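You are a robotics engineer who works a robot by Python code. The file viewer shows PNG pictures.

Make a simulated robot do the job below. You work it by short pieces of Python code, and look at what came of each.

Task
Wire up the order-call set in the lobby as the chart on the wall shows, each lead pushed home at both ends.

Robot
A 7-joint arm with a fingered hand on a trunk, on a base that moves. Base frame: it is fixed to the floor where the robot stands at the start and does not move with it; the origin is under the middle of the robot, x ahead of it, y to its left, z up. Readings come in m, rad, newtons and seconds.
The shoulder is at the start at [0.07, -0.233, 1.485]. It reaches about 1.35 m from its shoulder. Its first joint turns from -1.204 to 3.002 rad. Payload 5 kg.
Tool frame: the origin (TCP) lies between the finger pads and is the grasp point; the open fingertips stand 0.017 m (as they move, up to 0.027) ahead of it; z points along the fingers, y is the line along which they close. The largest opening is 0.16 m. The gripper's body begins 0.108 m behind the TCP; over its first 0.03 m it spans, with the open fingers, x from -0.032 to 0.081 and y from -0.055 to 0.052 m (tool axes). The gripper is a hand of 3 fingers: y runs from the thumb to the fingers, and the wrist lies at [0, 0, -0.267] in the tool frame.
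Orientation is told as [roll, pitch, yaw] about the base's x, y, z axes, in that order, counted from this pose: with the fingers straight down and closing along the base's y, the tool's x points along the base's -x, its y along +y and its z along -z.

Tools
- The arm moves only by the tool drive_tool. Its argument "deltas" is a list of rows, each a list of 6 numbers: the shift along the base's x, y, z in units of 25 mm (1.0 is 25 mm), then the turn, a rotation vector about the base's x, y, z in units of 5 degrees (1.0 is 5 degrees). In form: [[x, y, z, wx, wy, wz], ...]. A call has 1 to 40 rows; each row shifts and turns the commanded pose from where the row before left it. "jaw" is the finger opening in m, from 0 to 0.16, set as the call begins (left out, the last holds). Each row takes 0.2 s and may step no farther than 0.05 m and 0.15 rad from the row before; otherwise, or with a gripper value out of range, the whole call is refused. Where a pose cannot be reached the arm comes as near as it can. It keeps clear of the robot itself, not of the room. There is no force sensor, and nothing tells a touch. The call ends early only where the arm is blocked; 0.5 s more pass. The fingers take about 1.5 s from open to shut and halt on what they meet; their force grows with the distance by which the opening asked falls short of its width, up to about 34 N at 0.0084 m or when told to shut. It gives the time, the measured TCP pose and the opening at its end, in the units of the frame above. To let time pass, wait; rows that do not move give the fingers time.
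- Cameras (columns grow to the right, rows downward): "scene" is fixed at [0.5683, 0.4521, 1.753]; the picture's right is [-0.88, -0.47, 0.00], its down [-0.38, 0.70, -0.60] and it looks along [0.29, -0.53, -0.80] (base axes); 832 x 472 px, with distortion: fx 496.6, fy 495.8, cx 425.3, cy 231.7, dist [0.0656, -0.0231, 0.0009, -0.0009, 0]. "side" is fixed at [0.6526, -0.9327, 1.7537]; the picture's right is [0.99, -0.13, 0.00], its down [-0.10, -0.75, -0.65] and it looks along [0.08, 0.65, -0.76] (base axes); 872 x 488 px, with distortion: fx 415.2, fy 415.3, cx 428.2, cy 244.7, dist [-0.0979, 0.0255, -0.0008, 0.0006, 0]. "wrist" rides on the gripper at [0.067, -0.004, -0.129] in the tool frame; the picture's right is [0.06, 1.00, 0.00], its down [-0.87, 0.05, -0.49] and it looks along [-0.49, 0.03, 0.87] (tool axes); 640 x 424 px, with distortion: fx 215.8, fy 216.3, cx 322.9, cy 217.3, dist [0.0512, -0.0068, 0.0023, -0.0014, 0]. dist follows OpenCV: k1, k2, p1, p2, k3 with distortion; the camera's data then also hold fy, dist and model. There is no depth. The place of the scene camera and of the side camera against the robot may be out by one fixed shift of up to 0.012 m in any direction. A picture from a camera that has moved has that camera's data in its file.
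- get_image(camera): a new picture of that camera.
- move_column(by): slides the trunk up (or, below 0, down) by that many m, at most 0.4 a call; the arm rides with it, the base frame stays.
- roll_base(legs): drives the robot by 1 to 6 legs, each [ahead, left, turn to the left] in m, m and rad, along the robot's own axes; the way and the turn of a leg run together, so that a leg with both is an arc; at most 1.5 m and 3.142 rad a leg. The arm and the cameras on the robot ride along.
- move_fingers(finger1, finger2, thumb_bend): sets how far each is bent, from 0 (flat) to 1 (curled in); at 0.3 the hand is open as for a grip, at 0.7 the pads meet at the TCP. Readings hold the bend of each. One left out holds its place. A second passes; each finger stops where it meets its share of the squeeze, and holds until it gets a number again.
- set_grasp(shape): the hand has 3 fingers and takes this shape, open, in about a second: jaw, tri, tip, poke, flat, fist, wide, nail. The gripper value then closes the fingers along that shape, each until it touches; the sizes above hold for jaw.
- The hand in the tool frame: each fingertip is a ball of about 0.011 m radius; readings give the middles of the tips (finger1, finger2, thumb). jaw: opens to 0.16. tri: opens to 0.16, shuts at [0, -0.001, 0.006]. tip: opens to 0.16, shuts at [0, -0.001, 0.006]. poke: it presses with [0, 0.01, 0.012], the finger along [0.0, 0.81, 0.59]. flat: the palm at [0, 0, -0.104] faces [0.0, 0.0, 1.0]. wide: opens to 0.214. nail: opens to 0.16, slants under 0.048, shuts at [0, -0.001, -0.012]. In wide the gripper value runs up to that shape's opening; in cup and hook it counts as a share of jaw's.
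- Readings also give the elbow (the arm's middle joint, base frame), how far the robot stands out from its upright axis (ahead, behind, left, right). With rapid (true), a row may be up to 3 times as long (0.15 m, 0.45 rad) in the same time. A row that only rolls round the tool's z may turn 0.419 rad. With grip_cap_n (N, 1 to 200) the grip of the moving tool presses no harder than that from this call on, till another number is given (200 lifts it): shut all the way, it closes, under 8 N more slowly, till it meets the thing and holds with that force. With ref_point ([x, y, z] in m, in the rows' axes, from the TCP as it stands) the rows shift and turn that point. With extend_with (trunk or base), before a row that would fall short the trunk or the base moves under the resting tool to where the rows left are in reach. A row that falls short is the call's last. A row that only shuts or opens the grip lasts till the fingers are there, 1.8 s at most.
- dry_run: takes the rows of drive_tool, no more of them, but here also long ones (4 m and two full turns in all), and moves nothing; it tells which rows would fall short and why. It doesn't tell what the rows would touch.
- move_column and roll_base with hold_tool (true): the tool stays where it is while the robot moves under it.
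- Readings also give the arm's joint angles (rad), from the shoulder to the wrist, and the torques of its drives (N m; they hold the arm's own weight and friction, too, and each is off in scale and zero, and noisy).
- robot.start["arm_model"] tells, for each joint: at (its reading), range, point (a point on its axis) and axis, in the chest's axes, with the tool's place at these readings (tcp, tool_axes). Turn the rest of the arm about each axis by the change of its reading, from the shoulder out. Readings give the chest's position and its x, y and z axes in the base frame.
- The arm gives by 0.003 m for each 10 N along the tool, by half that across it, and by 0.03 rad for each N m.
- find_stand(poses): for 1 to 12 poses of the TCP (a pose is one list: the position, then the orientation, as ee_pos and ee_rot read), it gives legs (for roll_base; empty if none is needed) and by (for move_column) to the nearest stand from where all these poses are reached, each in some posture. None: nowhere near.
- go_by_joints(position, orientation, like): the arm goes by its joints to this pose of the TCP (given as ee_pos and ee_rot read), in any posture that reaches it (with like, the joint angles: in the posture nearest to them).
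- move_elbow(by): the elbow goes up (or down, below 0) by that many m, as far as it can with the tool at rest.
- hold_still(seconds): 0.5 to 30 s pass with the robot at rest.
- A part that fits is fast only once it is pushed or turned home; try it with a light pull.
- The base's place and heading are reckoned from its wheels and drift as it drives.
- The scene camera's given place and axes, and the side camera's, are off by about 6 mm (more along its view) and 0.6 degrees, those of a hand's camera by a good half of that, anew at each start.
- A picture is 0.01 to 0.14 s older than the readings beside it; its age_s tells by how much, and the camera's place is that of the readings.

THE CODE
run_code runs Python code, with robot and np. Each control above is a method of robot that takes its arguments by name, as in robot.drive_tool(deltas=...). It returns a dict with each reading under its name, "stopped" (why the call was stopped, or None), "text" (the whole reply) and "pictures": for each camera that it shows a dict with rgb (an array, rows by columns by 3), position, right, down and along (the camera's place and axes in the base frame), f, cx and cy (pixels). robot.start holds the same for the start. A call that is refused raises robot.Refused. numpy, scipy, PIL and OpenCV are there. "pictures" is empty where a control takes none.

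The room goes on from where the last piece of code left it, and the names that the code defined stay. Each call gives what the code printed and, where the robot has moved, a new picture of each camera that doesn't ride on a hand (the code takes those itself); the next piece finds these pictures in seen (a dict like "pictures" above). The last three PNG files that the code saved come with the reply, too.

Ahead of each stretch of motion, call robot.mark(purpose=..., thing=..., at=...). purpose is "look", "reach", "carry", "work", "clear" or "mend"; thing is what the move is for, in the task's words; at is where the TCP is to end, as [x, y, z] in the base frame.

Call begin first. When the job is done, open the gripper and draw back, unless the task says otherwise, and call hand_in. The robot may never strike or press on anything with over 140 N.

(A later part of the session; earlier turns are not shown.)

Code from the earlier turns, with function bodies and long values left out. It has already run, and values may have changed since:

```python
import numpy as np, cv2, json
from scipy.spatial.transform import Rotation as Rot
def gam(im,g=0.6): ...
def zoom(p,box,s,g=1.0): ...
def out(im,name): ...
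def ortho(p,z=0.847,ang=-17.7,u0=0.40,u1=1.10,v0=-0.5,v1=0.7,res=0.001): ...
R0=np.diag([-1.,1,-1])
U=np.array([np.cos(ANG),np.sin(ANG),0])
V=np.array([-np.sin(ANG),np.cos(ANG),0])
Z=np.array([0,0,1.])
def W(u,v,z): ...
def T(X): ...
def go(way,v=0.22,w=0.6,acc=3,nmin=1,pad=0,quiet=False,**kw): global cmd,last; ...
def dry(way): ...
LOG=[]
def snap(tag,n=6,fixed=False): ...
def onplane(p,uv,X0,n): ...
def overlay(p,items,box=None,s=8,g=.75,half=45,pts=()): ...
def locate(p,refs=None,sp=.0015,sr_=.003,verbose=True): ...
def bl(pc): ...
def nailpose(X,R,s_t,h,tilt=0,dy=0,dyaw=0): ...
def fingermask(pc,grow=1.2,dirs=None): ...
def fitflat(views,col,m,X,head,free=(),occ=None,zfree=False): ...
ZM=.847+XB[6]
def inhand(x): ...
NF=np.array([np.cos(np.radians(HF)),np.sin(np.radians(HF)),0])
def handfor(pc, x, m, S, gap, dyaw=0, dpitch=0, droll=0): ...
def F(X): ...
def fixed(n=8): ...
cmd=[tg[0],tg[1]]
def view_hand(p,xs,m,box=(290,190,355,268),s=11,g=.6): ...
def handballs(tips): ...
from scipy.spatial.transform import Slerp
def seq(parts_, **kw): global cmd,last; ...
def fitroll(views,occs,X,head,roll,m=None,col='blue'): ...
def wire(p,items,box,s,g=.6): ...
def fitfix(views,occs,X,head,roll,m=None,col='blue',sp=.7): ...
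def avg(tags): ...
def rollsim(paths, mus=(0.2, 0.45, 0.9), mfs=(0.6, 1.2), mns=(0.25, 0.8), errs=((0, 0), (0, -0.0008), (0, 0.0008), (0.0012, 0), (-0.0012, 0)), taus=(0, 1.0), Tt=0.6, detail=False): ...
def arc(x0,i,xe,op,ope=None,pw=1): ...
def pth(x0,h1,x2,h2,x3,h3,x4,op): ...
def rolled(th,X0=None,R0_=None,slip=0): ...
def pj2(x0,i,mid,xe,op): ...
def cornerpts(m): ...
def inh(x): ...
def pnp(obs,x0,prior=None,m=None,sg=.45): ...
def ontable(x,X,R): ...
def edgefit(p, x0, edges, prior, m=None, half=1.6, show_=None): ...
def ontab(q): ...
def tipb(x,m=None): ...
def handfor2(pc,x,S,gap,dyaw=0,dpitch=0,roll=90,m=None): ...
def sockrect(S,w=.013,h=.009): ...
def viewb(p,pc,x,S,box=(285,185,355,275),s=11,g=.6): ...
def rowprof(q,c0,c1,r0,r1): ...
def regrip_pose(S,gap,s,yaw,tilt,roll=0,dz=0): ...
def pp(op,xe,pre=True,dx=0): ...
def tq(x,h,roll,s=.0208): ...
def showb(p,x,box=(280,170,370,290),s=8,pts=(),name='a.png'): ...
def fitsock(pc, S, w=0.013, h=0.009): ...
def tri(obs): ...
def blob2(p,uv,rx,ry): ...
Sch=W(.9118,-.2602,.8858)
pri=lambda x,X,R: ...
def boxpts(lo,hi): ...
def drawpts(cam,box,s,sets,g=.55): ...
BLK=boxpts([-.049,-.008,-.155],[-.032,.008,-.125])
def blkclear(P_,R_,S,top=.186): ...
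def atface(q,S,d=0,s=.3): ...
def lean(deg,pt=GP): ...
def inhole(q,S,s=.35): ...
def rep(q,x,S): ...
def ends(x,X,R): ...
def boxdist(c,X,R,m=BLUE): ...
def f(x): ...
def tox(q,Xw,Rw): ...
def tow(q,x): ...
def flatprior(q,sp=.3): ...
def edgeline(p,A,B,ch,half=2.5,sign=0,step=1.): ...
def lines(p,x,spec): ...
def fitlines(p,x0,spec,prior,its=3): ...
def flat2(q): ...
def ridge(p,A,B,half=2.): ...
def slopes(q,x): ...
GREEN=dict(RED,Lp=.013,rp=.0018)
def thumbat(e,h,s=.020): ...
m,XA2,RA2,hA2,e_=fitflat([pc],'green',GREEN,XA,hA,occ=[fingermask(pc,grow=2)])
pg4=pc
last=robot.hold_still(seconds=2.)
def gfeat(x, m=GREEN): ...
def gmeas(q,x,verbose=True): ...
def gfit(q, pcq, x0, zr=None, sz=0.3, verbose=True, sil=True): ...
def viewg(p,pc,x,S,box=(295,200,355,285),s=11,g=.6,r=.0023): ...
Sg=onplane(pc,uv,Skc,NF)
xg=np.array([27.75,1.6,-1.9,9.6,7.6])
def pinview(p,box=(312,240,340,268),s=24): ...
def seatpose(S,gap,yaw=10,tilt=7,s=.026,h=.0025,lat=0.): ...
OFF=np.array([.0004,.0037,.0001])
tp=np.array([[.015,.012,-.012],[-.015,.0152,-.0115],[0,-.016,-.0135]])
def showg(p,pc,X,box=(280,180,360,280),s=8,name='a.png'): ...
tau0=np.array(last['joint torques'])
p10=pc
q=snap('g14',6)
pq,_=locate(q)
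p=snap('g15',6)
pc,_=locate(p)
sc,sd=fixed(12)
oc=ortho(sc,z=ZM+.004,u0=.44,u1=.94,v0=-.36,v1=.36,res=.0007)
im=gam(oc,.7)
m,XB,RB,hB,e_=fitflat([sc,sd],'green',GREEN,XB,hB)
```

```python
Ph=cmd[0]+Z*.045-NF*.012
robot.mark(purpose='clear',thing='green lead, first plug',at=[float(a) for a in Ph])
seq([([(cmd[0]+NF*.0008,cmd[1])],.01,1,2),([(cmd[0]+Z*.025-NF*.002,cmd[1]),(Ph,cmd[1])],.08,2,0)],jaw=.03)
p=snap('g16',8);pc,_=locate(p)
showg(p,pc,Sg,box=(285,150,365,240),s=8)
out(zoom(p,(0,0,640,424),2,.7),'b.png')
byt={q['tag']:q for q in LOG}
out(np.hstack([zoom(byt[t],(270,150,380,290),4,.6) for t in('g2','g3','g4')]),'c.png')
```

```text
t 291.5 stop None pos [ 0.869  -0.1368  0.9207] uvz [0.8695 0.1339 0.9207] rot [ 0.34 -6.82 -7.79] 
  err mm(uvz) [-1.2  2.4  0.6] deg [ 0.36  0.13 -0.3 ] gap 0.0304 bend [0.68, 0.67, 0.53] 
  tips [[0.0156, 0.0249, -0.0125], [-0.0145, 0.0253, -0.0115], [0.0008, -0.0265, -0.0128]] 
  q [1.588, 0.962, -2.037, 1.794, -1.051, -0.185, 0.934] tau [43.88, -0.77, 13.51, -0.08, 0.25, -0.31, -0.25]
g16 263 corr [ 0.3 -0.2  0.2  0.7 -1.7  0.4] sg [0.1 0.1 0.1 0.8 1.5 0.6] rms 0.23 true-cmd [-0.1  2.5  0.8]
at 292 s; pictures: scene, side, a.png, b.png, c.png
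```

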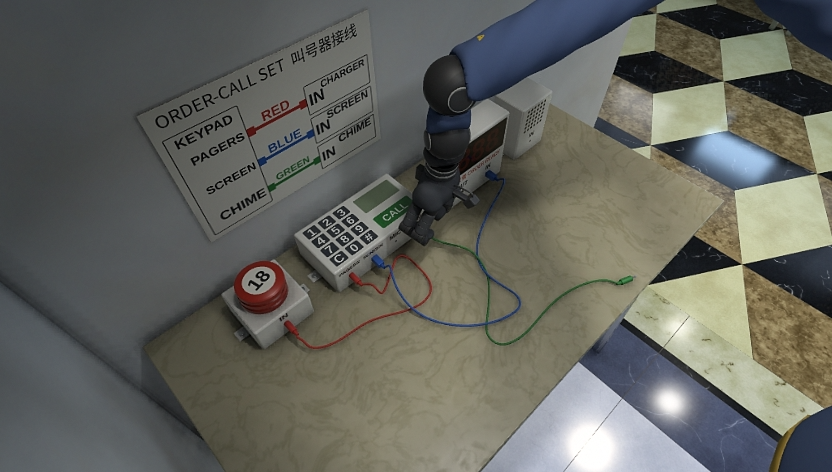

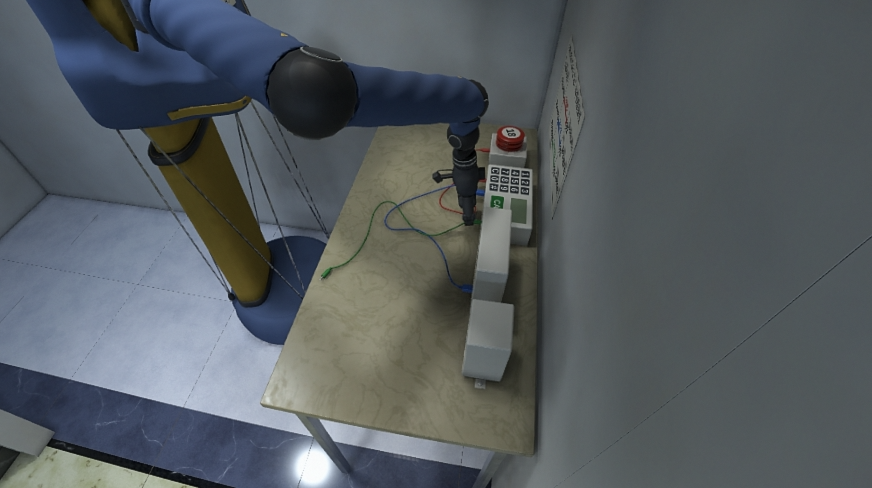

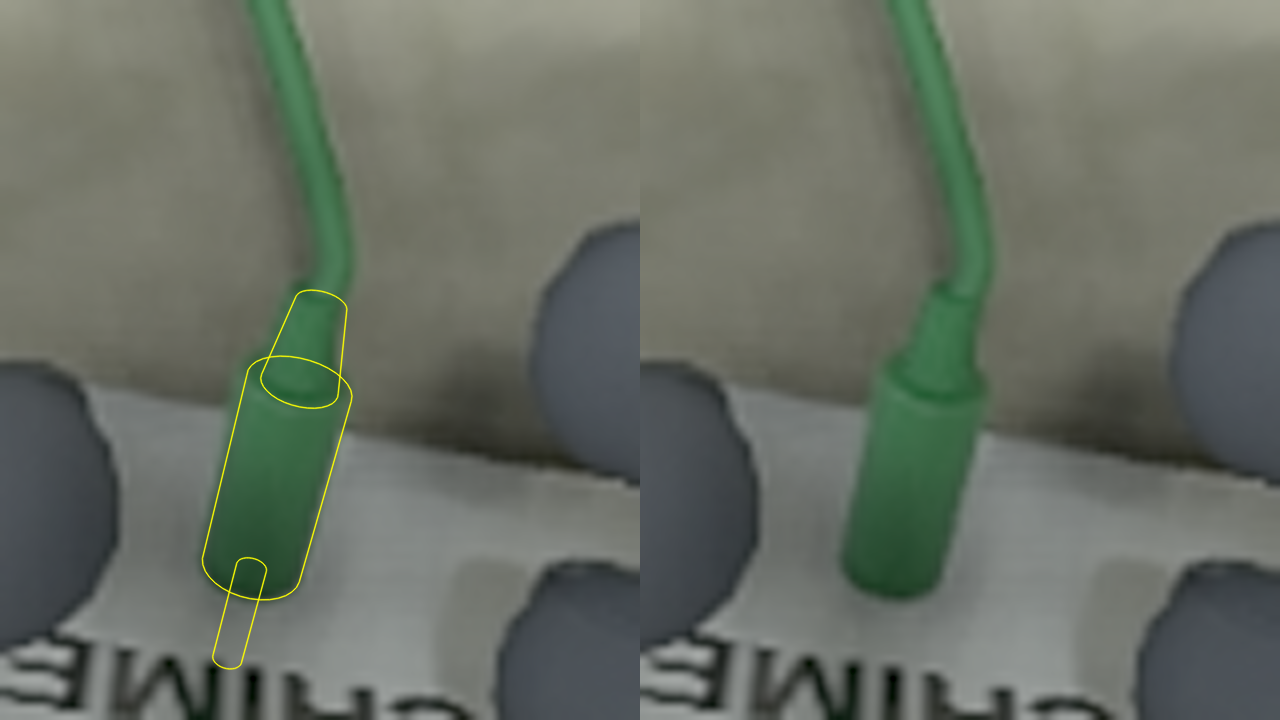

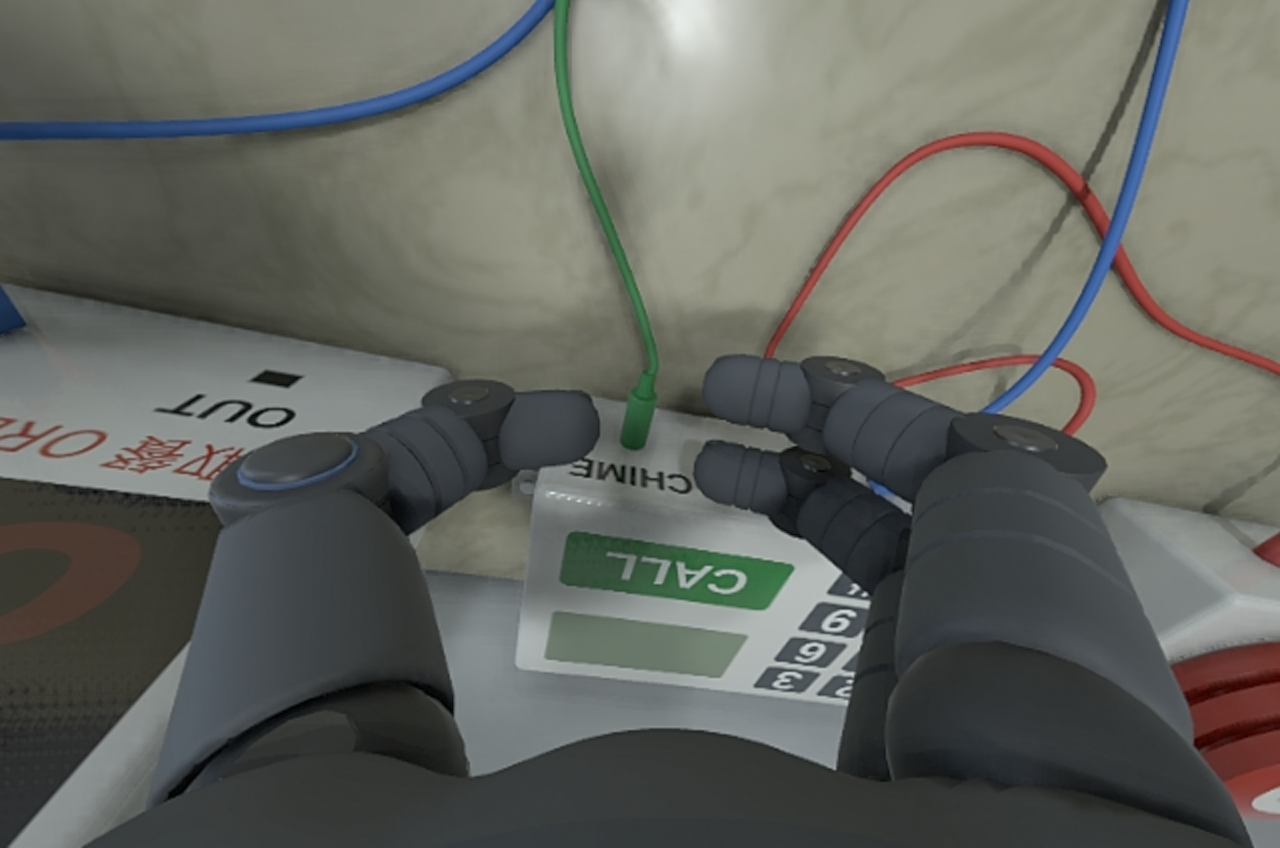

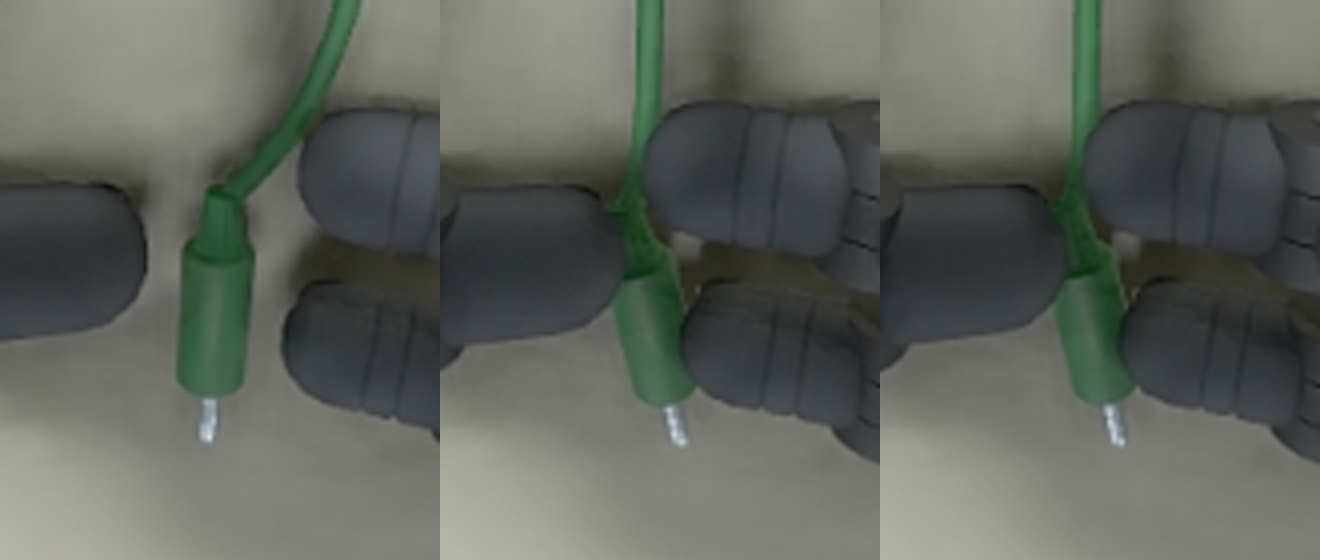

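```python
OFF=byt['g2']['ee']-byt['g2']['cmd'][0];pg2,_=locate(byt['g2']);pg1,_=locate(byt['g1']);OFF=pg1['ee']-byt['g1']['cmd'][0]+Z*.0005;print(OFF)
tg=nailpose(XB,RB,.0272,-.0003);Pt=tg[0]+Z*.021
robot.mark(purpose='reach',thing='green lead, second plug',at=[float(a) for a in tg[0]])
sl=Slerp([0,1],Rot.from_matrix([cmd[1],tg[1]]))
way=[(W(.815,.105,.935),sl(.08).as_matrix()),(W(.67,.005,.94),sl(.6).as_matrix()),(Pt+Z*.022+U*.012+V*.008,sl(.98).as_matrix()),(Pt,tg[1])]
print(dry(way).split('\n')[0])
go(way,v=.2,w=.7,acc=4,jaw=.022)
p=snap('h0',8,True);pc,_=locate(p);print(((bl(pc)[:,2]-ZM)*1000).round(1))
m,XB2,RB2,hB2,e_=fitflat([pc],'green',GREEN,XB,hB,occ=[fingermask(pc,grow=2)]);print(T(XB2),hB2,e_,tox(pc,XB2,RB2).round(1))
out(np.hstack([overlay(pc,[(GREEN,XB2,RB2)],box=(270,140,380,270),s=6,g=.6),zoom(p,(270,140,380,270),6,.6)]),'a.png')
```

```text
g2 421 corr [-0.2  0.6 -0.1 -2.1  2.3  2.1] sg [0.1 0.1 0.1 0.7 0.6 0.6] rms 0.18 true-cmd [0.1 3.4 0.7]
g1 633 corr [ 0.7  0.8 -0.5 -1.9 -1.6  0.6] sg [0.1 0.1 0.1 0.6 0.5 0.5] rms 0.15 true-cmd [0.7 3.6 0.3]
[0.0007 0.0036 0.0008]
every row is in reach
t 295.9 stop None pos [ 0.4715 -0.2403  0.8708] uvz [ 0.5222 -0.0856  0.8708] rot [   0.34    0.29 -127.65] 
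  err mm(uvz) [-0.7  2.   1.5] deg [ 0.02 -0.45 -0.1 ] gap 0.022 bend [0.7, 0.7, 0.55] 
  tips [[0.0148, 0.0216, -0.0126], [-0.0149, 0.0208, -0.0118], [-0.0006, -0.0232, -0.0126]] 
  q [1.375, 1.566, -2.112, 2.29, -0.967, -0.468, 2.805] tau [10.98, 7.15, 8.08, 6.79, 0.09, -0.26, -0.29]
h0 359 corr [ 0.1  1.  -1.  -1.   1.  -0.6] sg [0.2 0.1 0.2 0.7 0.8 0.8] rms 0.14 true-cmd [0.1 3.  0.5]
[33.2 32.3 32.9]
[ 0.5131 -0.1102  0.8551] -127.53462452569929 0.5810038281825198 [27.1  0.2 14.6  0.2 -0.2 -0.3]
at 296 s; pictures: scene, side, a.png
```

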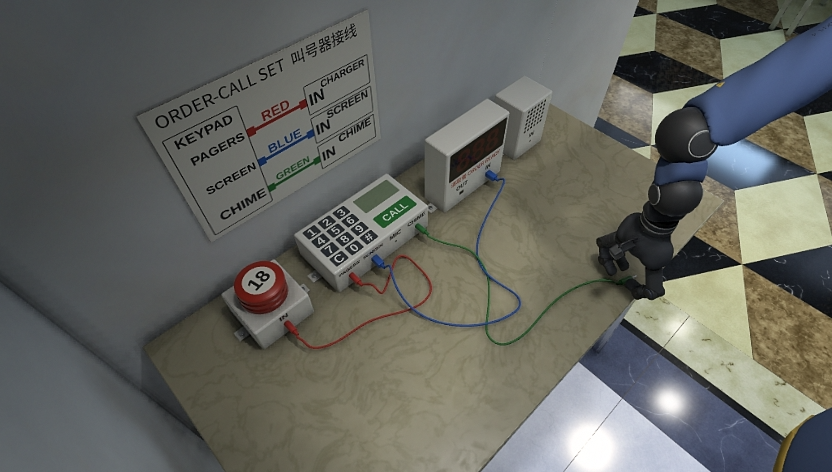

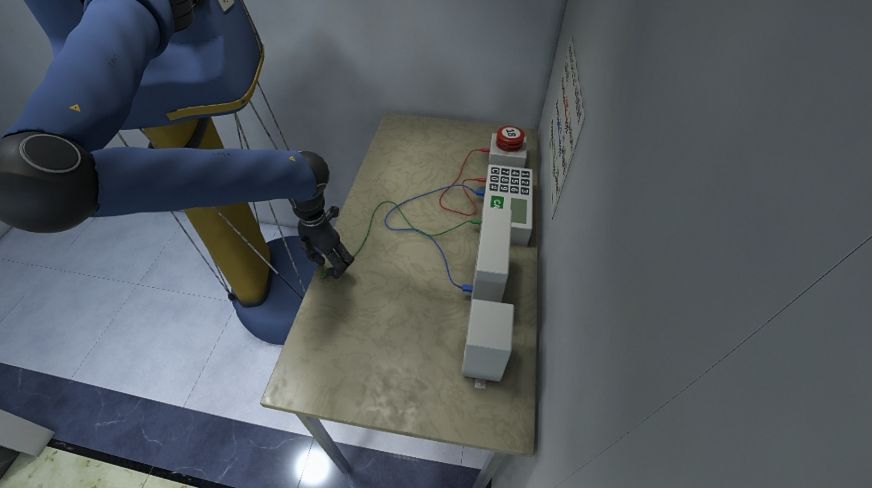

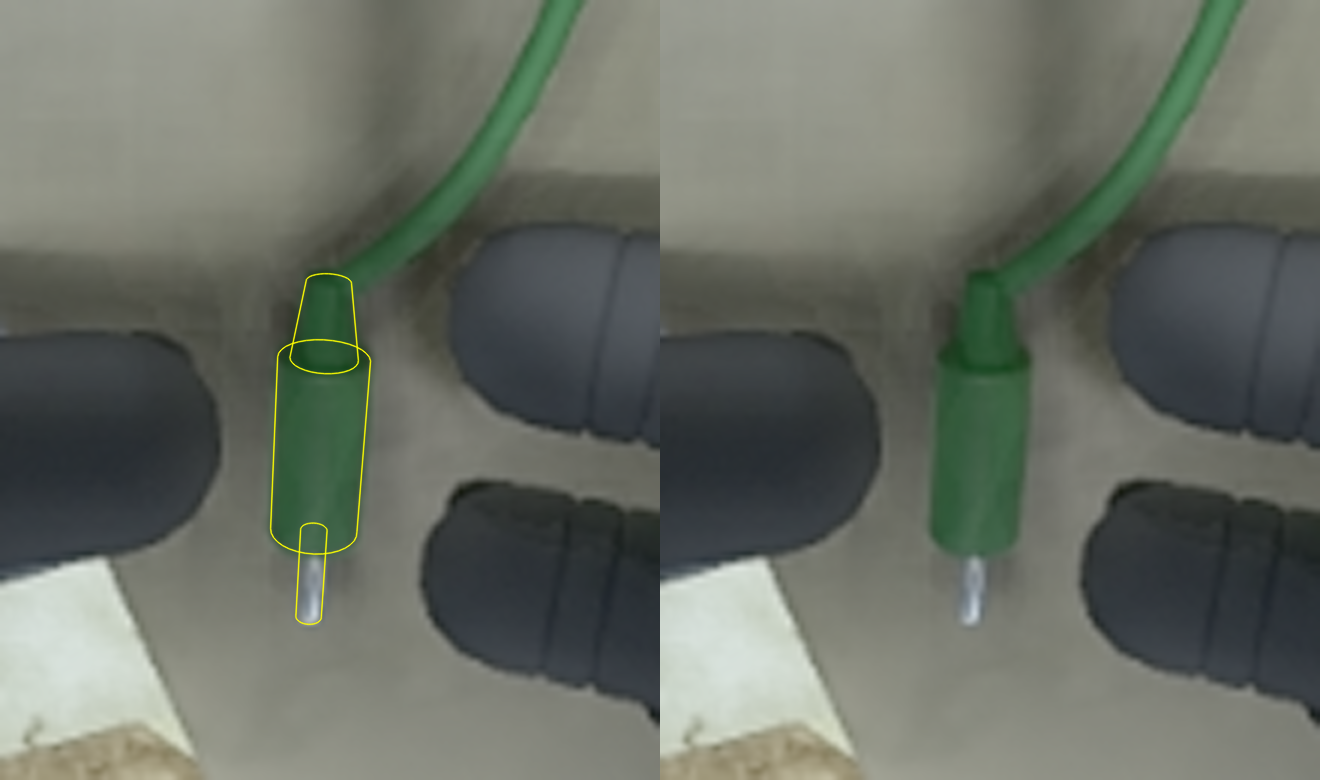

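```python
XB,RB,hB=XB2,RB2,hB2
def cabpts(pc,X,R,pts,z=.003):
    o=[]
    for uv in pts:
        Q=onplane(pc,np.array(uv,float),np.array([0,0,ZM+z]),Z);o.append([-(Q-X)@R[:,0],(Q-X)@R[:,1]])
    return (np.array(o)*1000).round(1)
cB=cabpts(pc,XB,RB,[(np.array(a)+.5)/6-.5+(270,140) for a in[(355,277),(400,247),(450,203),(500,133),(560,10)]]);print(cB)
cA=cabpts(pg2,XA2,RA2,[(np.array(a)+.5)/4-.5+(270,150) for a in[(235,190),(270,158),(305,110),(330,50),(345,5)]]);print(cA)
print(byt['g2']['tips'],byt['g4']['tips'],byt['g6']['tips'])
```

```text
[[34.5  3.3]
 [38.5  8.4]
 [44.2 13.8]
 [52.6 18.6]
 [66.2 23.5]]
[[34.6  1.9]
 [40.4  7. ]
 [48.5 11.5]
 [57.8 14.1]
 [64.3 15.4]]
[[ 0.0147  0.0214 -0.0116]
 [-0.0154  0.0223 -0.0122]
 [ 0.0004 -0.0237 -0.0139]] [[ 0.015   0.0068 -0.0106]
 [-0.0147  0.014  -0.0123]
 [ 0.     -0.0173 -0.0133]] [[ 0.0155  0.0065 -0.0108]
 [-0.0149  0.0136 -0.0108]
 [ 0.0004 -0.0154 -0.0138]]
at 296 s; pictures: none, as the robot has not moved
```

```python
OFF=pc['ee']-cmd[0]+Z*.0004
tg=nailpose(XB,RB,.0270,-.0003)
go([tg],v=.035,acc=2,jaw=.028)
p=snap('h1',8);pc,_=locate(p);print(((bl(pc)[:,2]-ZM)*1000).round(1))
m,XB2,RB2,hB2,e_=fitflat([pc],'green',GREEN,XB,hB,occ=[fingermask(pc,grow=2)]);print(T(XB2),hB2,e_,tox(pc,XB2,RB2).round(1))
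out(np.hstack([overlay(pc,[(GREEN,XB2,RB2)],box=(270,170,380,290),s=6,g=.6),zoom(p,(270,170,380,290),6,.6)]),'a.png')
print(((bl(pg2)[:,2]-ZM)*1000).round(1),((bl(pg4)[:,2]-ZM)*1000).round(1))
```

```text
t 297.2 stop None pos [ 0.4699 -0.2407  0.8485] uvz [ 0.5208 -0.0864  0.8485] rot [   0.23    0.29 -127.65] 
  err mm(uvz) [-2.3  1.2  0.3] deg [ 0.09 -0.36 -0.12] gap 0.0263 bend [0.68, 0.68, 0.53] 
  tips [[0.0144, 0.0242, -0.0116], [-0.0149, 0.0238, -0.0126], [0.0003, -0.026, -0.0137]] 
  q [1.34, 1.539, -2.129, 2.26, -0.909, -0.48, 2.78] tau [12.38, 8.89, 8.18, 6.27, 0.01, -0.25, -0.27]
h1 251 corr [ 1.1  1.1  0.6 -1.8  0.5  0.5] sg [0.2 0.2 0.2 0.9 1.  1. ] rms 0.17 true-cmd [-0.7  2.9  1. ]
[11.5 12.4 13.3]
[ 0.5129 -0.1101  0.8551] -127.43949614197146 0.6310766756258416 [26.4  0.4 -6.1  0.2 -0.2 -0.3]
[11.1 11.8 13.4] [10.5 12.2 13.2]
at 297 s; pictures: scene, side, a.png
```

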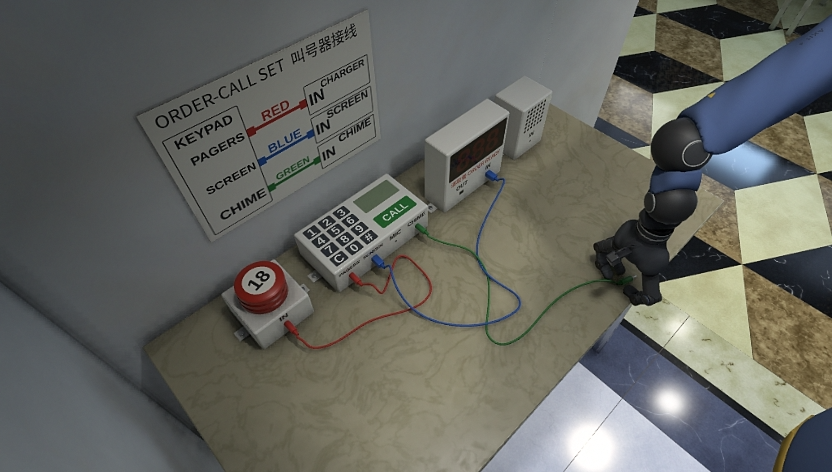

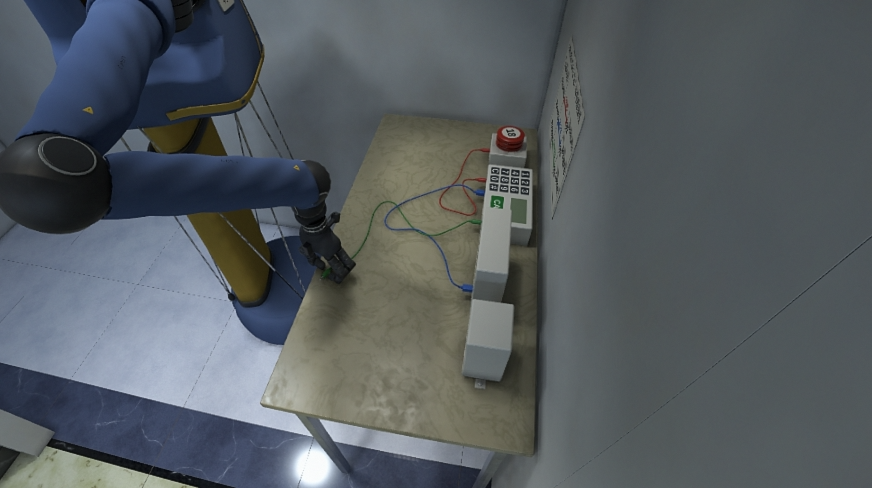

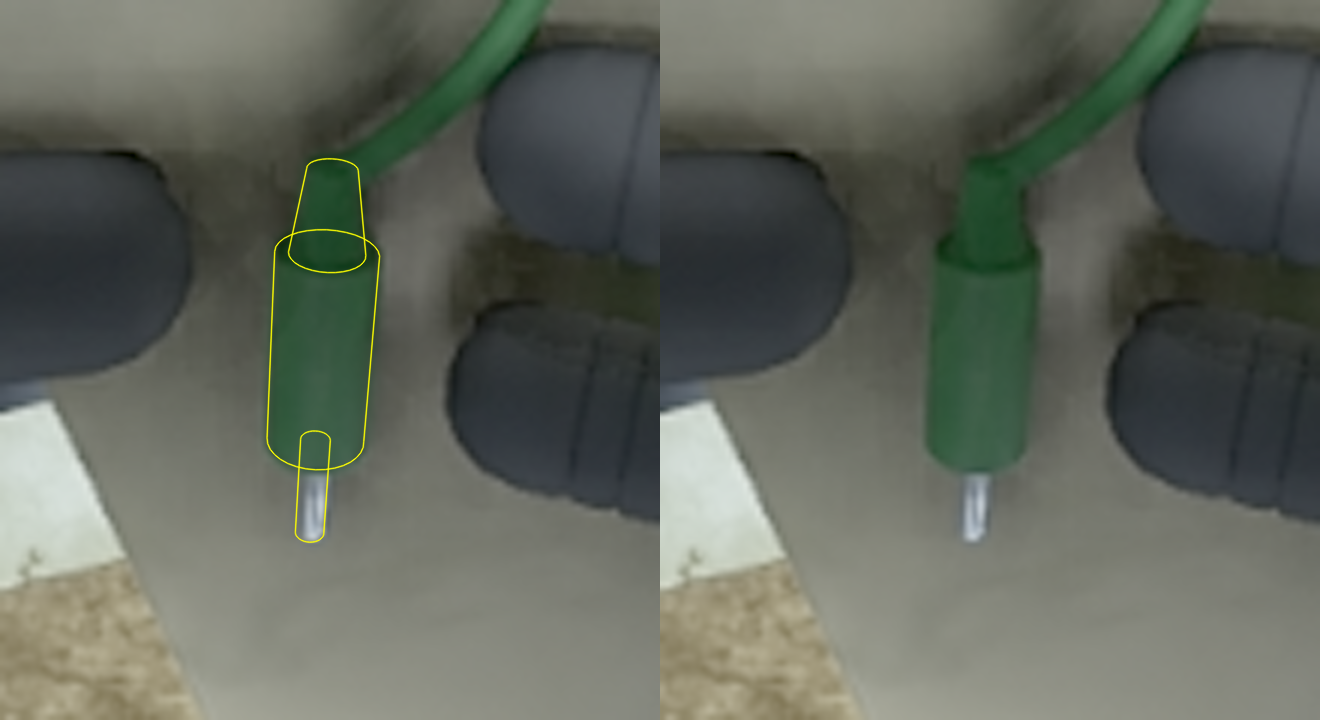

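```python
go([(cmd[0]+cmd[1][:,0]*.0006-Z*.0003,cmd[1])],acc=1,pad=3,jaw=0.002,grip_cap_n=8,quiet=True)
q=snap('h2',4)
go([tuple(cmd)],acc=1,pad=2,jaw=0.0,grip_cap_n=14)
p=snap('h3',8);pc,_=locate(p);print(((bl(pc)[:,2]-ZM)*1000).round(1))
out(np.hstack([zoom(q,(270,170,380,290),6,.6),zoom(p,(270,170,380,290),6,.6)]),'a.png')
```

```text
t 300.5 stop None pos [ 0.4723 -0.2387  0.8493] uvz [ 0.5225 -0.0838  0.8493] rot [   0.23    0.34 -127.65] 
  err mm(uvz) [-0.8  3.3  1.4] deg [ 0.13 -0.39 -0.12] gap 0.0039 bend [0.76, 0.73, 0.58] 
  tips [[0.0145, 0.0062, -0.0106], [-0.0146, 0.0152, -0.0127], [0.0005, -0.0168, -0.0142]] 
  q [1.34, 1.538, -2.128, 2.26, -0.909, -0.482, 2.784] tau [11.51, 8.62, 7.56, 6.68, 0.04, -0.09, -0.25]
h3 310 corr [-0.2  0.2 -0.3 -2.1 -0.4 -0. ] sg [0.2 0.1 0.2 0.8 0.9 0.9] rms 0.16 true-cmd [0.  3.6 1.2]
[10.3 12.4 13.7]
at 301 s; pictures: scene, side, a.png
```

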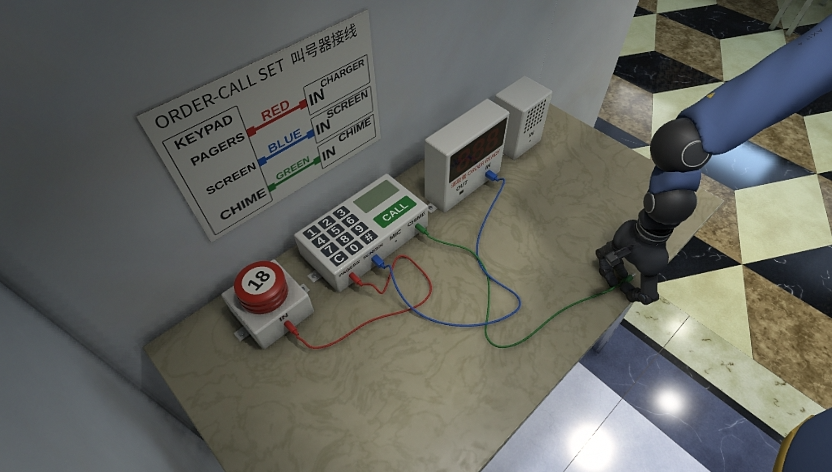

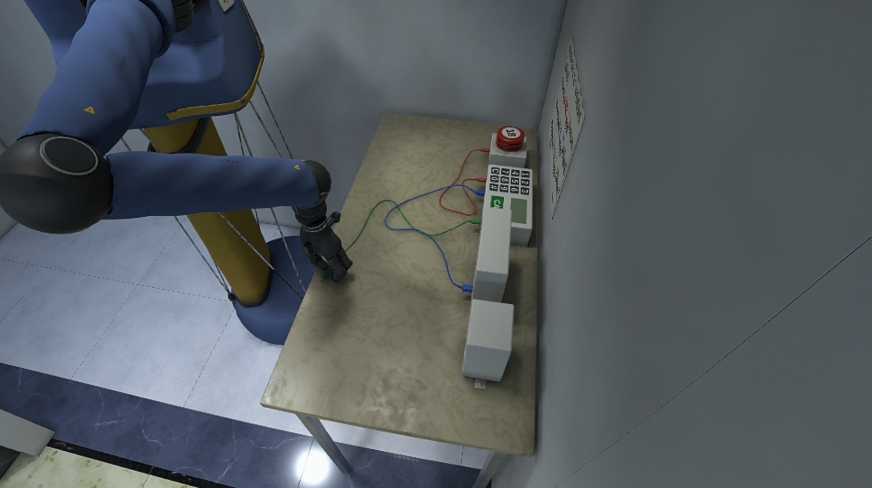

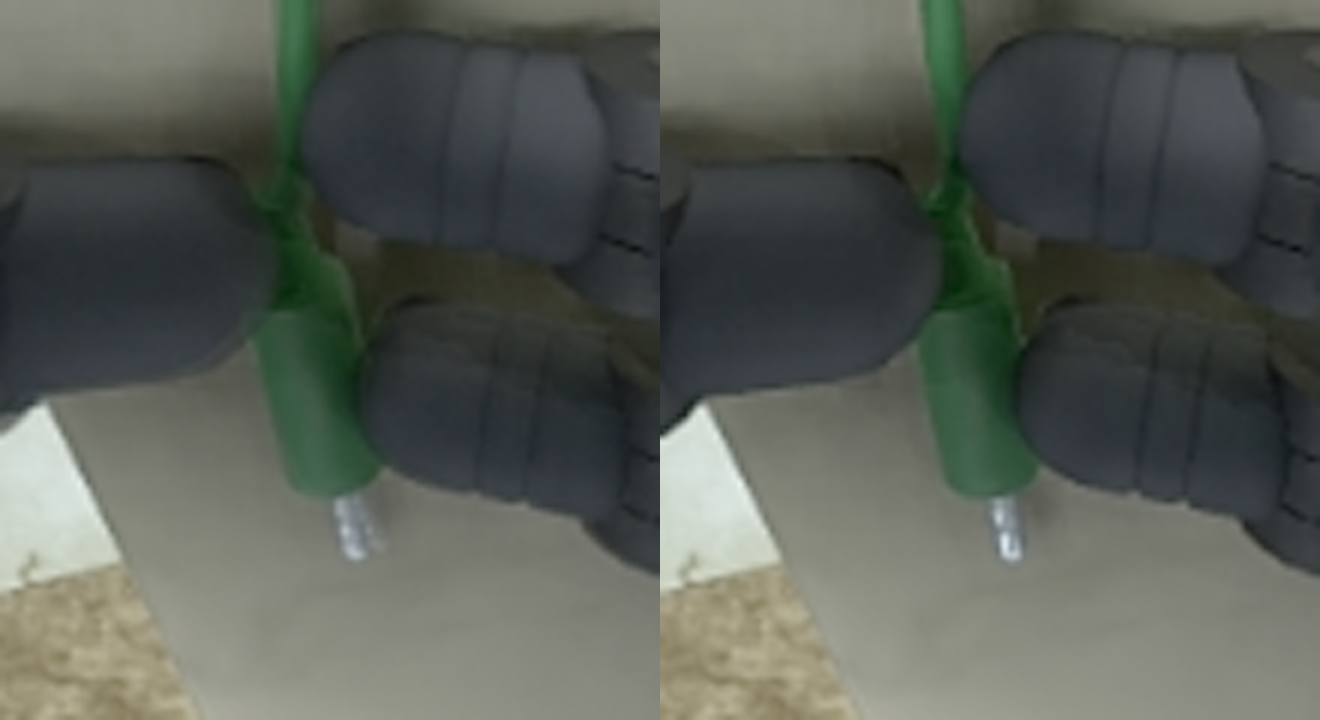

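```python
ph3=pc;q3=p
robot.mark(purpose='carry',thing='green lead, second plug, to chime IN',at=[float(a) for a in W(.868,-.262,.879)])
go([(cmd[0]+Z*.018+U*.002,cmd[1])],v=.025,acc=2)
p=snap('h4',8);pc,_=locate(p)
box=(285,185,355,275);out(np.hstack([view_hand(byt['g5'],[xg],GREEN,box,9),view_hand(p,[xg],GREEN,box,9)]),'a.png')
gmeas(byt['g7'],xg);gmeas(p,xg)
xh=gfit(p,pc,xg,zr=-5.8,sz=.1)
```

```text
t 302.0 stop None pos [ 0.4739 -0.2409  0.8665] uvz [ 0.5247 -0.0854  0.8665] rot [   0.23    0.34 -127.65] 
  err mm(uvz) [-0.6  1.7  0.6] deg [ 0.13 -0.39 -0.12] gap 0.0006 bend [0.76, 0.74, 0.59] 
  tips [[0.0151, 0.0045, -0.0115], [-0.0149, 0.013, -0.0124], [-0.0001, -0.0152, -0.0131]] 
  q [1.356, 1.56, -2.1, 2.281, -0.958, -0.468, 2.8] tau [10.82, 7.3, 8.34, 6.28, 0.18, -0.13, -0.24]
h4 413 corr [-0.3  1.2 -0.  -1.7 -0.6 -0.1] sg [0.2 0.1 0.1 0.6 0.7 0.7] rms 0.15 true-cmd [-0.4  3.   0.6]
  along [-0.89  1.   -0.59] pin across [-0.45 -0.17 -0.05 -0.04 -0.07  0.  ]
code199:9: RuntimeWarning: invalid value encountered in scalar divide
  def cen(g): w_=np.clip(g-.5*g.max(),0,None);return w_@ds[8:-8]/w_.sum()
  along [1.44 2.9   nan] pin across [2.41 1.14 0.97 0.99 1.07 1.15]
Traceback (most recent call last):
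  File "code220", line 7, in <module>
    xh=gfit(p,pc,xg,zr=-5.8,sz=.1)
  File "code200", line 13, in gfit
    r=least_squares(f,x,loss='soft_l1');x=r.x
ValueError: Residuals are not finite in the initial point.
at 302 s; pictures: scene, side, a.png
```

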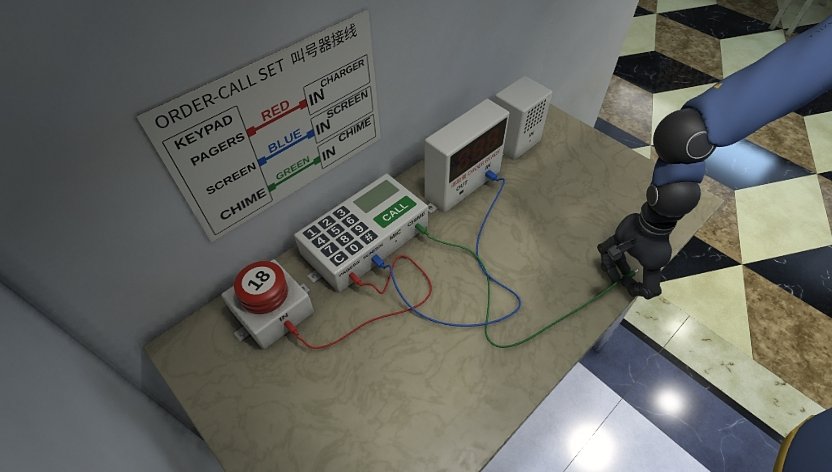

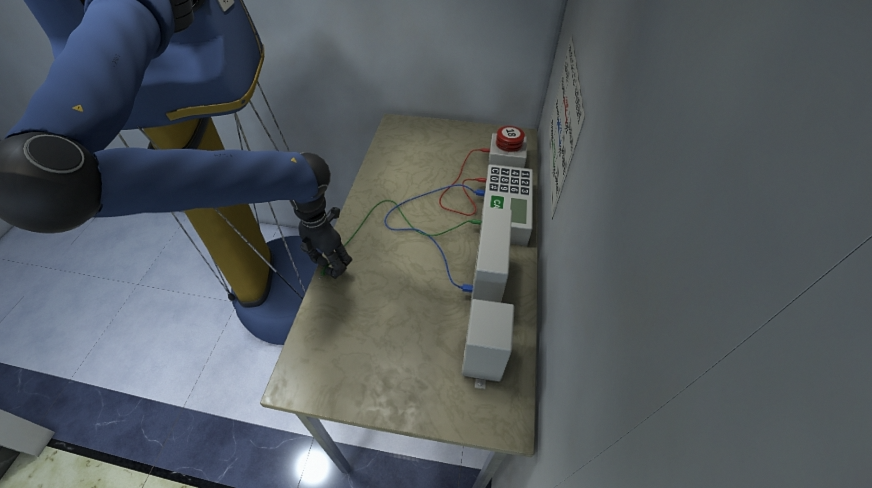

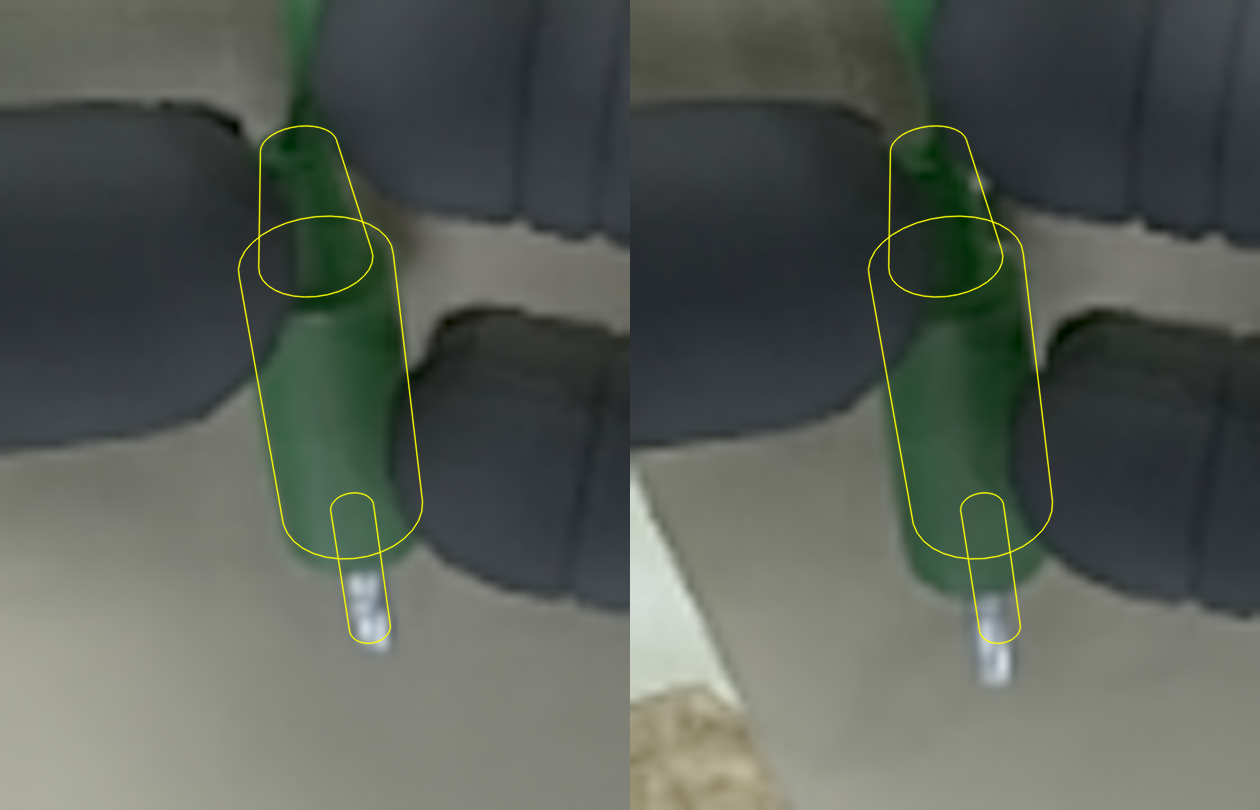

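```python
xh=np.array([29.3,1.,-3.5,7,5.])
gmeas(p,xh)
for zr in(-6.5,-5.8,-5.): x_=gfit(p,pc,xh,zr=zr,sz=.1)
xh=gfit(p,pc,xh,zr=-5.8,sz=.1)
print('g5');gfit(byt['g5'],locate(byt['g5'],verbose=False)[0],np.array([28.4,1.5,-2.8,10.5,7.]),zr=-5.8,sz=.1)
print('g6');gfit(byt['g6'],locate(byt['g6'],verbose=False)[0],np.array([28.4,1.5,-2.8,10.5,7.]),zr=-5.8,sz=.1)
print('h3');gfit(q3,ph3,np.array([28.6,2.5,-6.,12,0]),sz=.1)
box=(285,185,355,275);out(np.hstack([view_hand(p,[xh],GREEN,box,9),zoom(p,box,9,.5)]),'a.png')
sc,sd=fixed(12)
Xw,Rw=pc['ee']+pc['R']@inhand(xh)[0],pc['R']@inhand(xh)[1]
out(np.hstack([overlay(sd,[(GREEN,Xw,Rw)],half=14,s=24,g=.55),overlay(sc,[(GREEN,Xw,Rw)],half=14,s=24,g=.55)]),'b.png')
```

```text
along [-0.48  1.39  2.64] pin across [-0.86 -0.79 -0.77 -0.84 -0.86 -0.94]
[29.   1.6 -4.8  9.7  3.9] sg [0.1 0.1 0.2 0.5 0.5] [-0.3  0.9 -2.  -5.6  0.2] tip [-42.7   3.9  -3.9]
[29.4  1.6 -4.3  9.5  3.5] sg [0.1 0.1 0.2 0.5 0.5] [-0.3  0.8 -1.7 -4.9  0.2] tip [-43.2   3.9  -3.4]
[29.9  1.6 -3.6  9.4  3.1] sg [0.1 0.1 0.2 0.5 0.5] [-0.4  0.7 -1.5 -4.4  0.2] tip [-43.7   3.8  -2.9]
[29.4  1.6 -4.3  9.5  3.5] sg [0.1 0.1 0.2 0.5 0.5] [-0.3  0.8 -1.7 -4.9  0.2] tip [-43.2   3.9  -3.4]
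g5
[28.1  2.1 -2.5 11.6  7.5] sg [0.1 0.1 0.2 0.5 0.4] [-0.3  0.5 -1.  -6.3  0.2] tip [-41.7   4.9  -0.7]
g6
[28.1  2.1 -2.6 11.5  7.4] sg [0.1 0.1 0.2 0.5 0.4] [-0.3  0.5 -1.  -6.3  0.2] tip [-41.7   4.8  -0.8]
h3
[30.   2.7 -5.8 12.6  0.5] sg [0.1 0.1 0.2 0.4 0.4] [-0.2  0.6 -1.  -2.3  0.1] tip [-43.7   5.8  -5.6]
at 302 s; pictures: a.png, b.png
```

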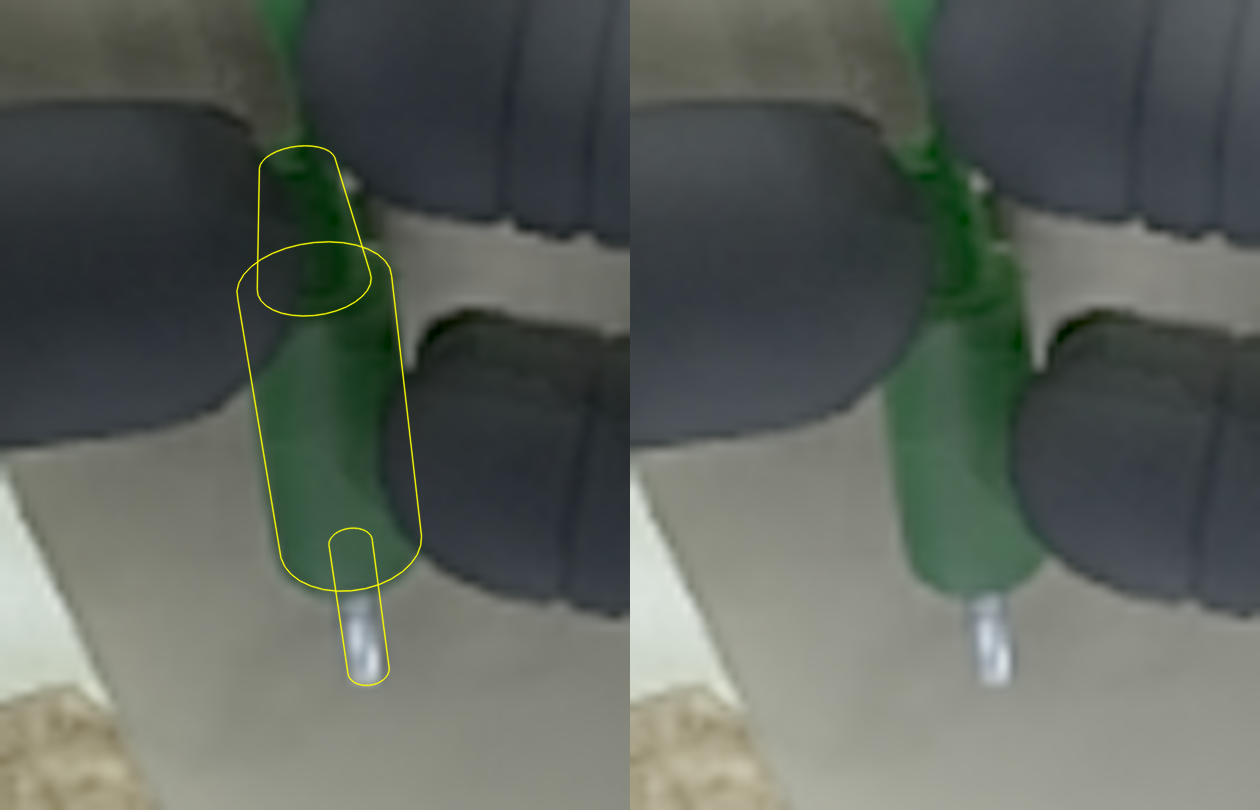

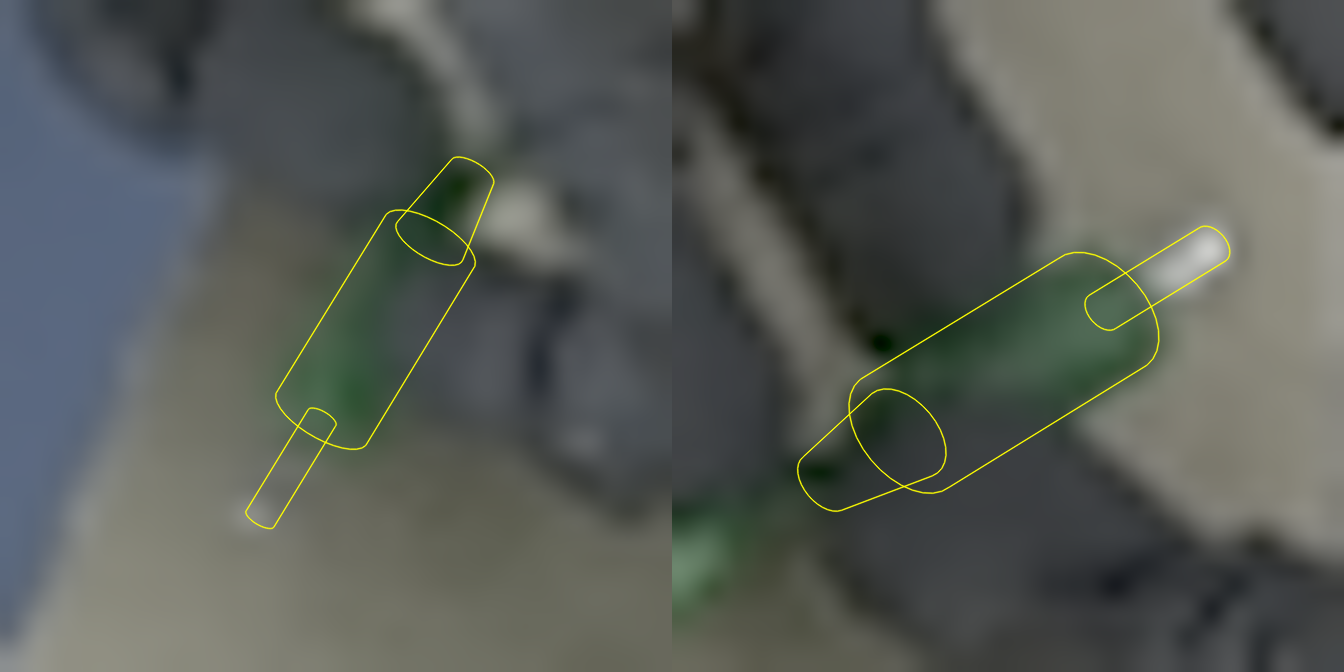

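```python
xh=np.array([29.4,1.15,-4.3,7.6,3.3]);gmeas(p,xh)
print(BLK.min(0),BLK.max(0))
OFF=pc['ee']-cmd[0]
def clearall(P_,R_,tips,S,top):
    res={}
    for nm,c,r in handballs(tips):
        X=P_+R_@c;dn=-(X-S)@NF;dz=X[2]-(ZM+top)
        d=(np.hypot(max(dn,0),max(dz,0)) if (dn>0 or dz>0) else max(dn,dz))-r
        res[nm]=min(res.get(nm,9),d)
    return {k:round(float(v)*1000,1) for k,v in res.items()}
PALM=np.array([[x_,y_,z_] for x_ in(-.035,) for y_ in(-.055,.052) for z_ in np.linspace(-.167,-.105,12)])
def palmclear(P_,R_,S,top=.153):
    Xs=P_+PALM@R_.T;k=Xs[:,2]<ZM+top+.003
    return round(1000*((S-Xs[k])@NF).min(),1) if k.any() else None
for dy,dp,dr in((0,0,0),(1,1,0),(2,2,0),(1,1,15),(1,1,-15)):
    P_,R_=handfor(pc,xh,GREEN,Sch,-.007,dy,dp,dr);print(dy,dp,dr,Rot.from_matrix(R_@R0.T).as_euler('ZXY',degrees=True).round(1),clearall(P_+OFF,R_,pc['tips'],Sch,.153),blkclear(P_,R_,Sch,.153),palmclear(P_+OFF,R_,Sch))
for tl in(7,10,14):
    Pn,Rn=seatpose(Sch,0,10,tl);print(tl,clearall(Pn+OFF,Rn,tp,Sch,.153),blkclear(Pn,Rn,Sch,.153),palmclear(Pn+OFF,Rn,Sch))
```

```text
along [-0.38  0.73  1.42] pin across [-0.58 -0.55 -0.6  -0.63 -0.69 -0.7 ]
[-0.049 -0.008 -0.155] [-0.032  0.008 -0.125]
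0 0 0 [-24.9   0.2  -2.9] {'thumb0': 26.6, 'thumb1': 29.2, 'thumb2': 28.1, 'f10': 36.4, 'f11': 30.7, 'f12': 30.7, 'f20': 5.7, 'f21': 1.0, 'f22': 1.0} -7.2 -0.1
1 1 0 [-23.9   0.4  -3.9] {'thumb0': 26.5, 'thumb1': 28.8, 'thumb2': 29.4, 'f10': 37.3, 'f11': 32.6, 'f12': 32.6, 'f20': 6.6, 'f21': 2.9, 'f22': 2.9} -5.0 2.5
2 2 0 [-22.9   0.5  -4.9] {'thumb0': 26.4, 'thumb1': 28.4, 'thumb2': 30.2, 'f10': 38.0, 'f11': 34.5, 'f12': 34.5, 'f20': 7.6, 'f21': 4.8, 'f22': 4.8} -2.8 5.2
1 1 15 [-24.   15.2  -1.9] {'thumb0': 26.5, 'thumb1': 28.7, 'thumb2': 28.7, 'f10': 37.3, 'f11': 32.6, 'f12': 32.6, 'f20': 6.6, 'f21': 2.8, 'f22': 2.8} -5.7 2.1
1 1 -15 [-24.3 -14.5  -5.9] {'thumb0': 26.6, 'thumb1': 29.0, 'thumb2': 30.0, 'f10': 37.2, 'f11': 32.6, 'f12': 32.6, 'f20': 6.6, 'f21': 2.9, 'f22': 2.9} -4.5 2.8
7 {'thumb0': 9.5, 'thumb1': 6.5, 'thumb2': 6.5, 'f10': 34.6, 'f11': 39.2, 'f12': 44.9, 'f20': 5.8, 'f21': 10.3, 'f22': 15.6} -7.3 -4.1
10 {'thumb0': 9.9, 'thumb1': 8.5, 'thumb2': 8.5, 'f10': 34.4, 'f11': 39.4, 'f12': 46.5, 'f20': 5.8, 'f21': 10.8, 'f22': 17.4} -1.2 0.8
14 {'thumb0': 10.3, 'thumb1': 10.3, 'thumb2': 11.0, 'f10': 34.1, 'f11': 39.6, 'f12': 48.6, 'f20': 5.8, 'f21': 11.4, 'f22': 19.9} 6.9 7.4
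at 302 s; pictures: none, as the robot has not moved
```

```python
P_,R_=handfor(pc,xh,GREEN,Sch,.012,1,1,0)
sl=Slerp([0,1],Rot.from_matrix([cmd[1],R_]))
way=[(W(.555,-.105,.888),sl(.1).as_matrix()),(W(.66,-.19,.895),sl(.55).as_matrix()),(W(.765,-.25,.89),sl(.92).as_matrix()),(P_-NF*.025+Z*.002,R_),(P_,R_)]
print(T(P_),dry(way).split('\n')[0])
robot.mark(purpose='carry',thing='green lead, second plug, to chime IN',at=[float(a) for a in P_])
go(way,v=.12,w=.55,acc=4)
p=snap('h5',10,True);pc,_=locate(p)
viewg(p,pc,xh,Sch);out(zoom(p,(0,0,640,424),2,.7),'b.png')
```

```text
[ 0.8582 -0.2612  0.8785] every row is in reach
t 307.2 stop None pos [ 0.7394 -0.5064  0.8787] uvz [ 0.8584 -0.2576  0.8787] rot [  0.63  -3.95 -24.29] 
  err mm(uvz) [0.2 3.6 0.2] deg [ 0.22 -0.17 -0.34] gap 0.0 bend [0.76, 0.74, 0.6] 
  tips [[0.015, 0.0039, -0.0111], [-0.015, 0.0104, -0.0106], [0.0, -0.0159, -0.0111]] 
  q [1.419, 1.389, -1.922, 1.513, -1.004, -0.035, 0.548] tau [27.29, 6.27, 13.13, -2.15, 0.4, -0.36, -0.23]
h5 180 corr [-1.2 -1.5 -0.2 -1.1 -0.5  0.1] sg [0.1 0.2 0.2 2.  2.8 0.8] rms 0.17 true-cmd [ 0.1  1.9 -0. ]
tip - socket (n,l,z) mm [-11.15  -1.13  -0.79] yaw 0.8 up 0.7
at 307 s; pictures: scene, side, a.png, b.png
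```

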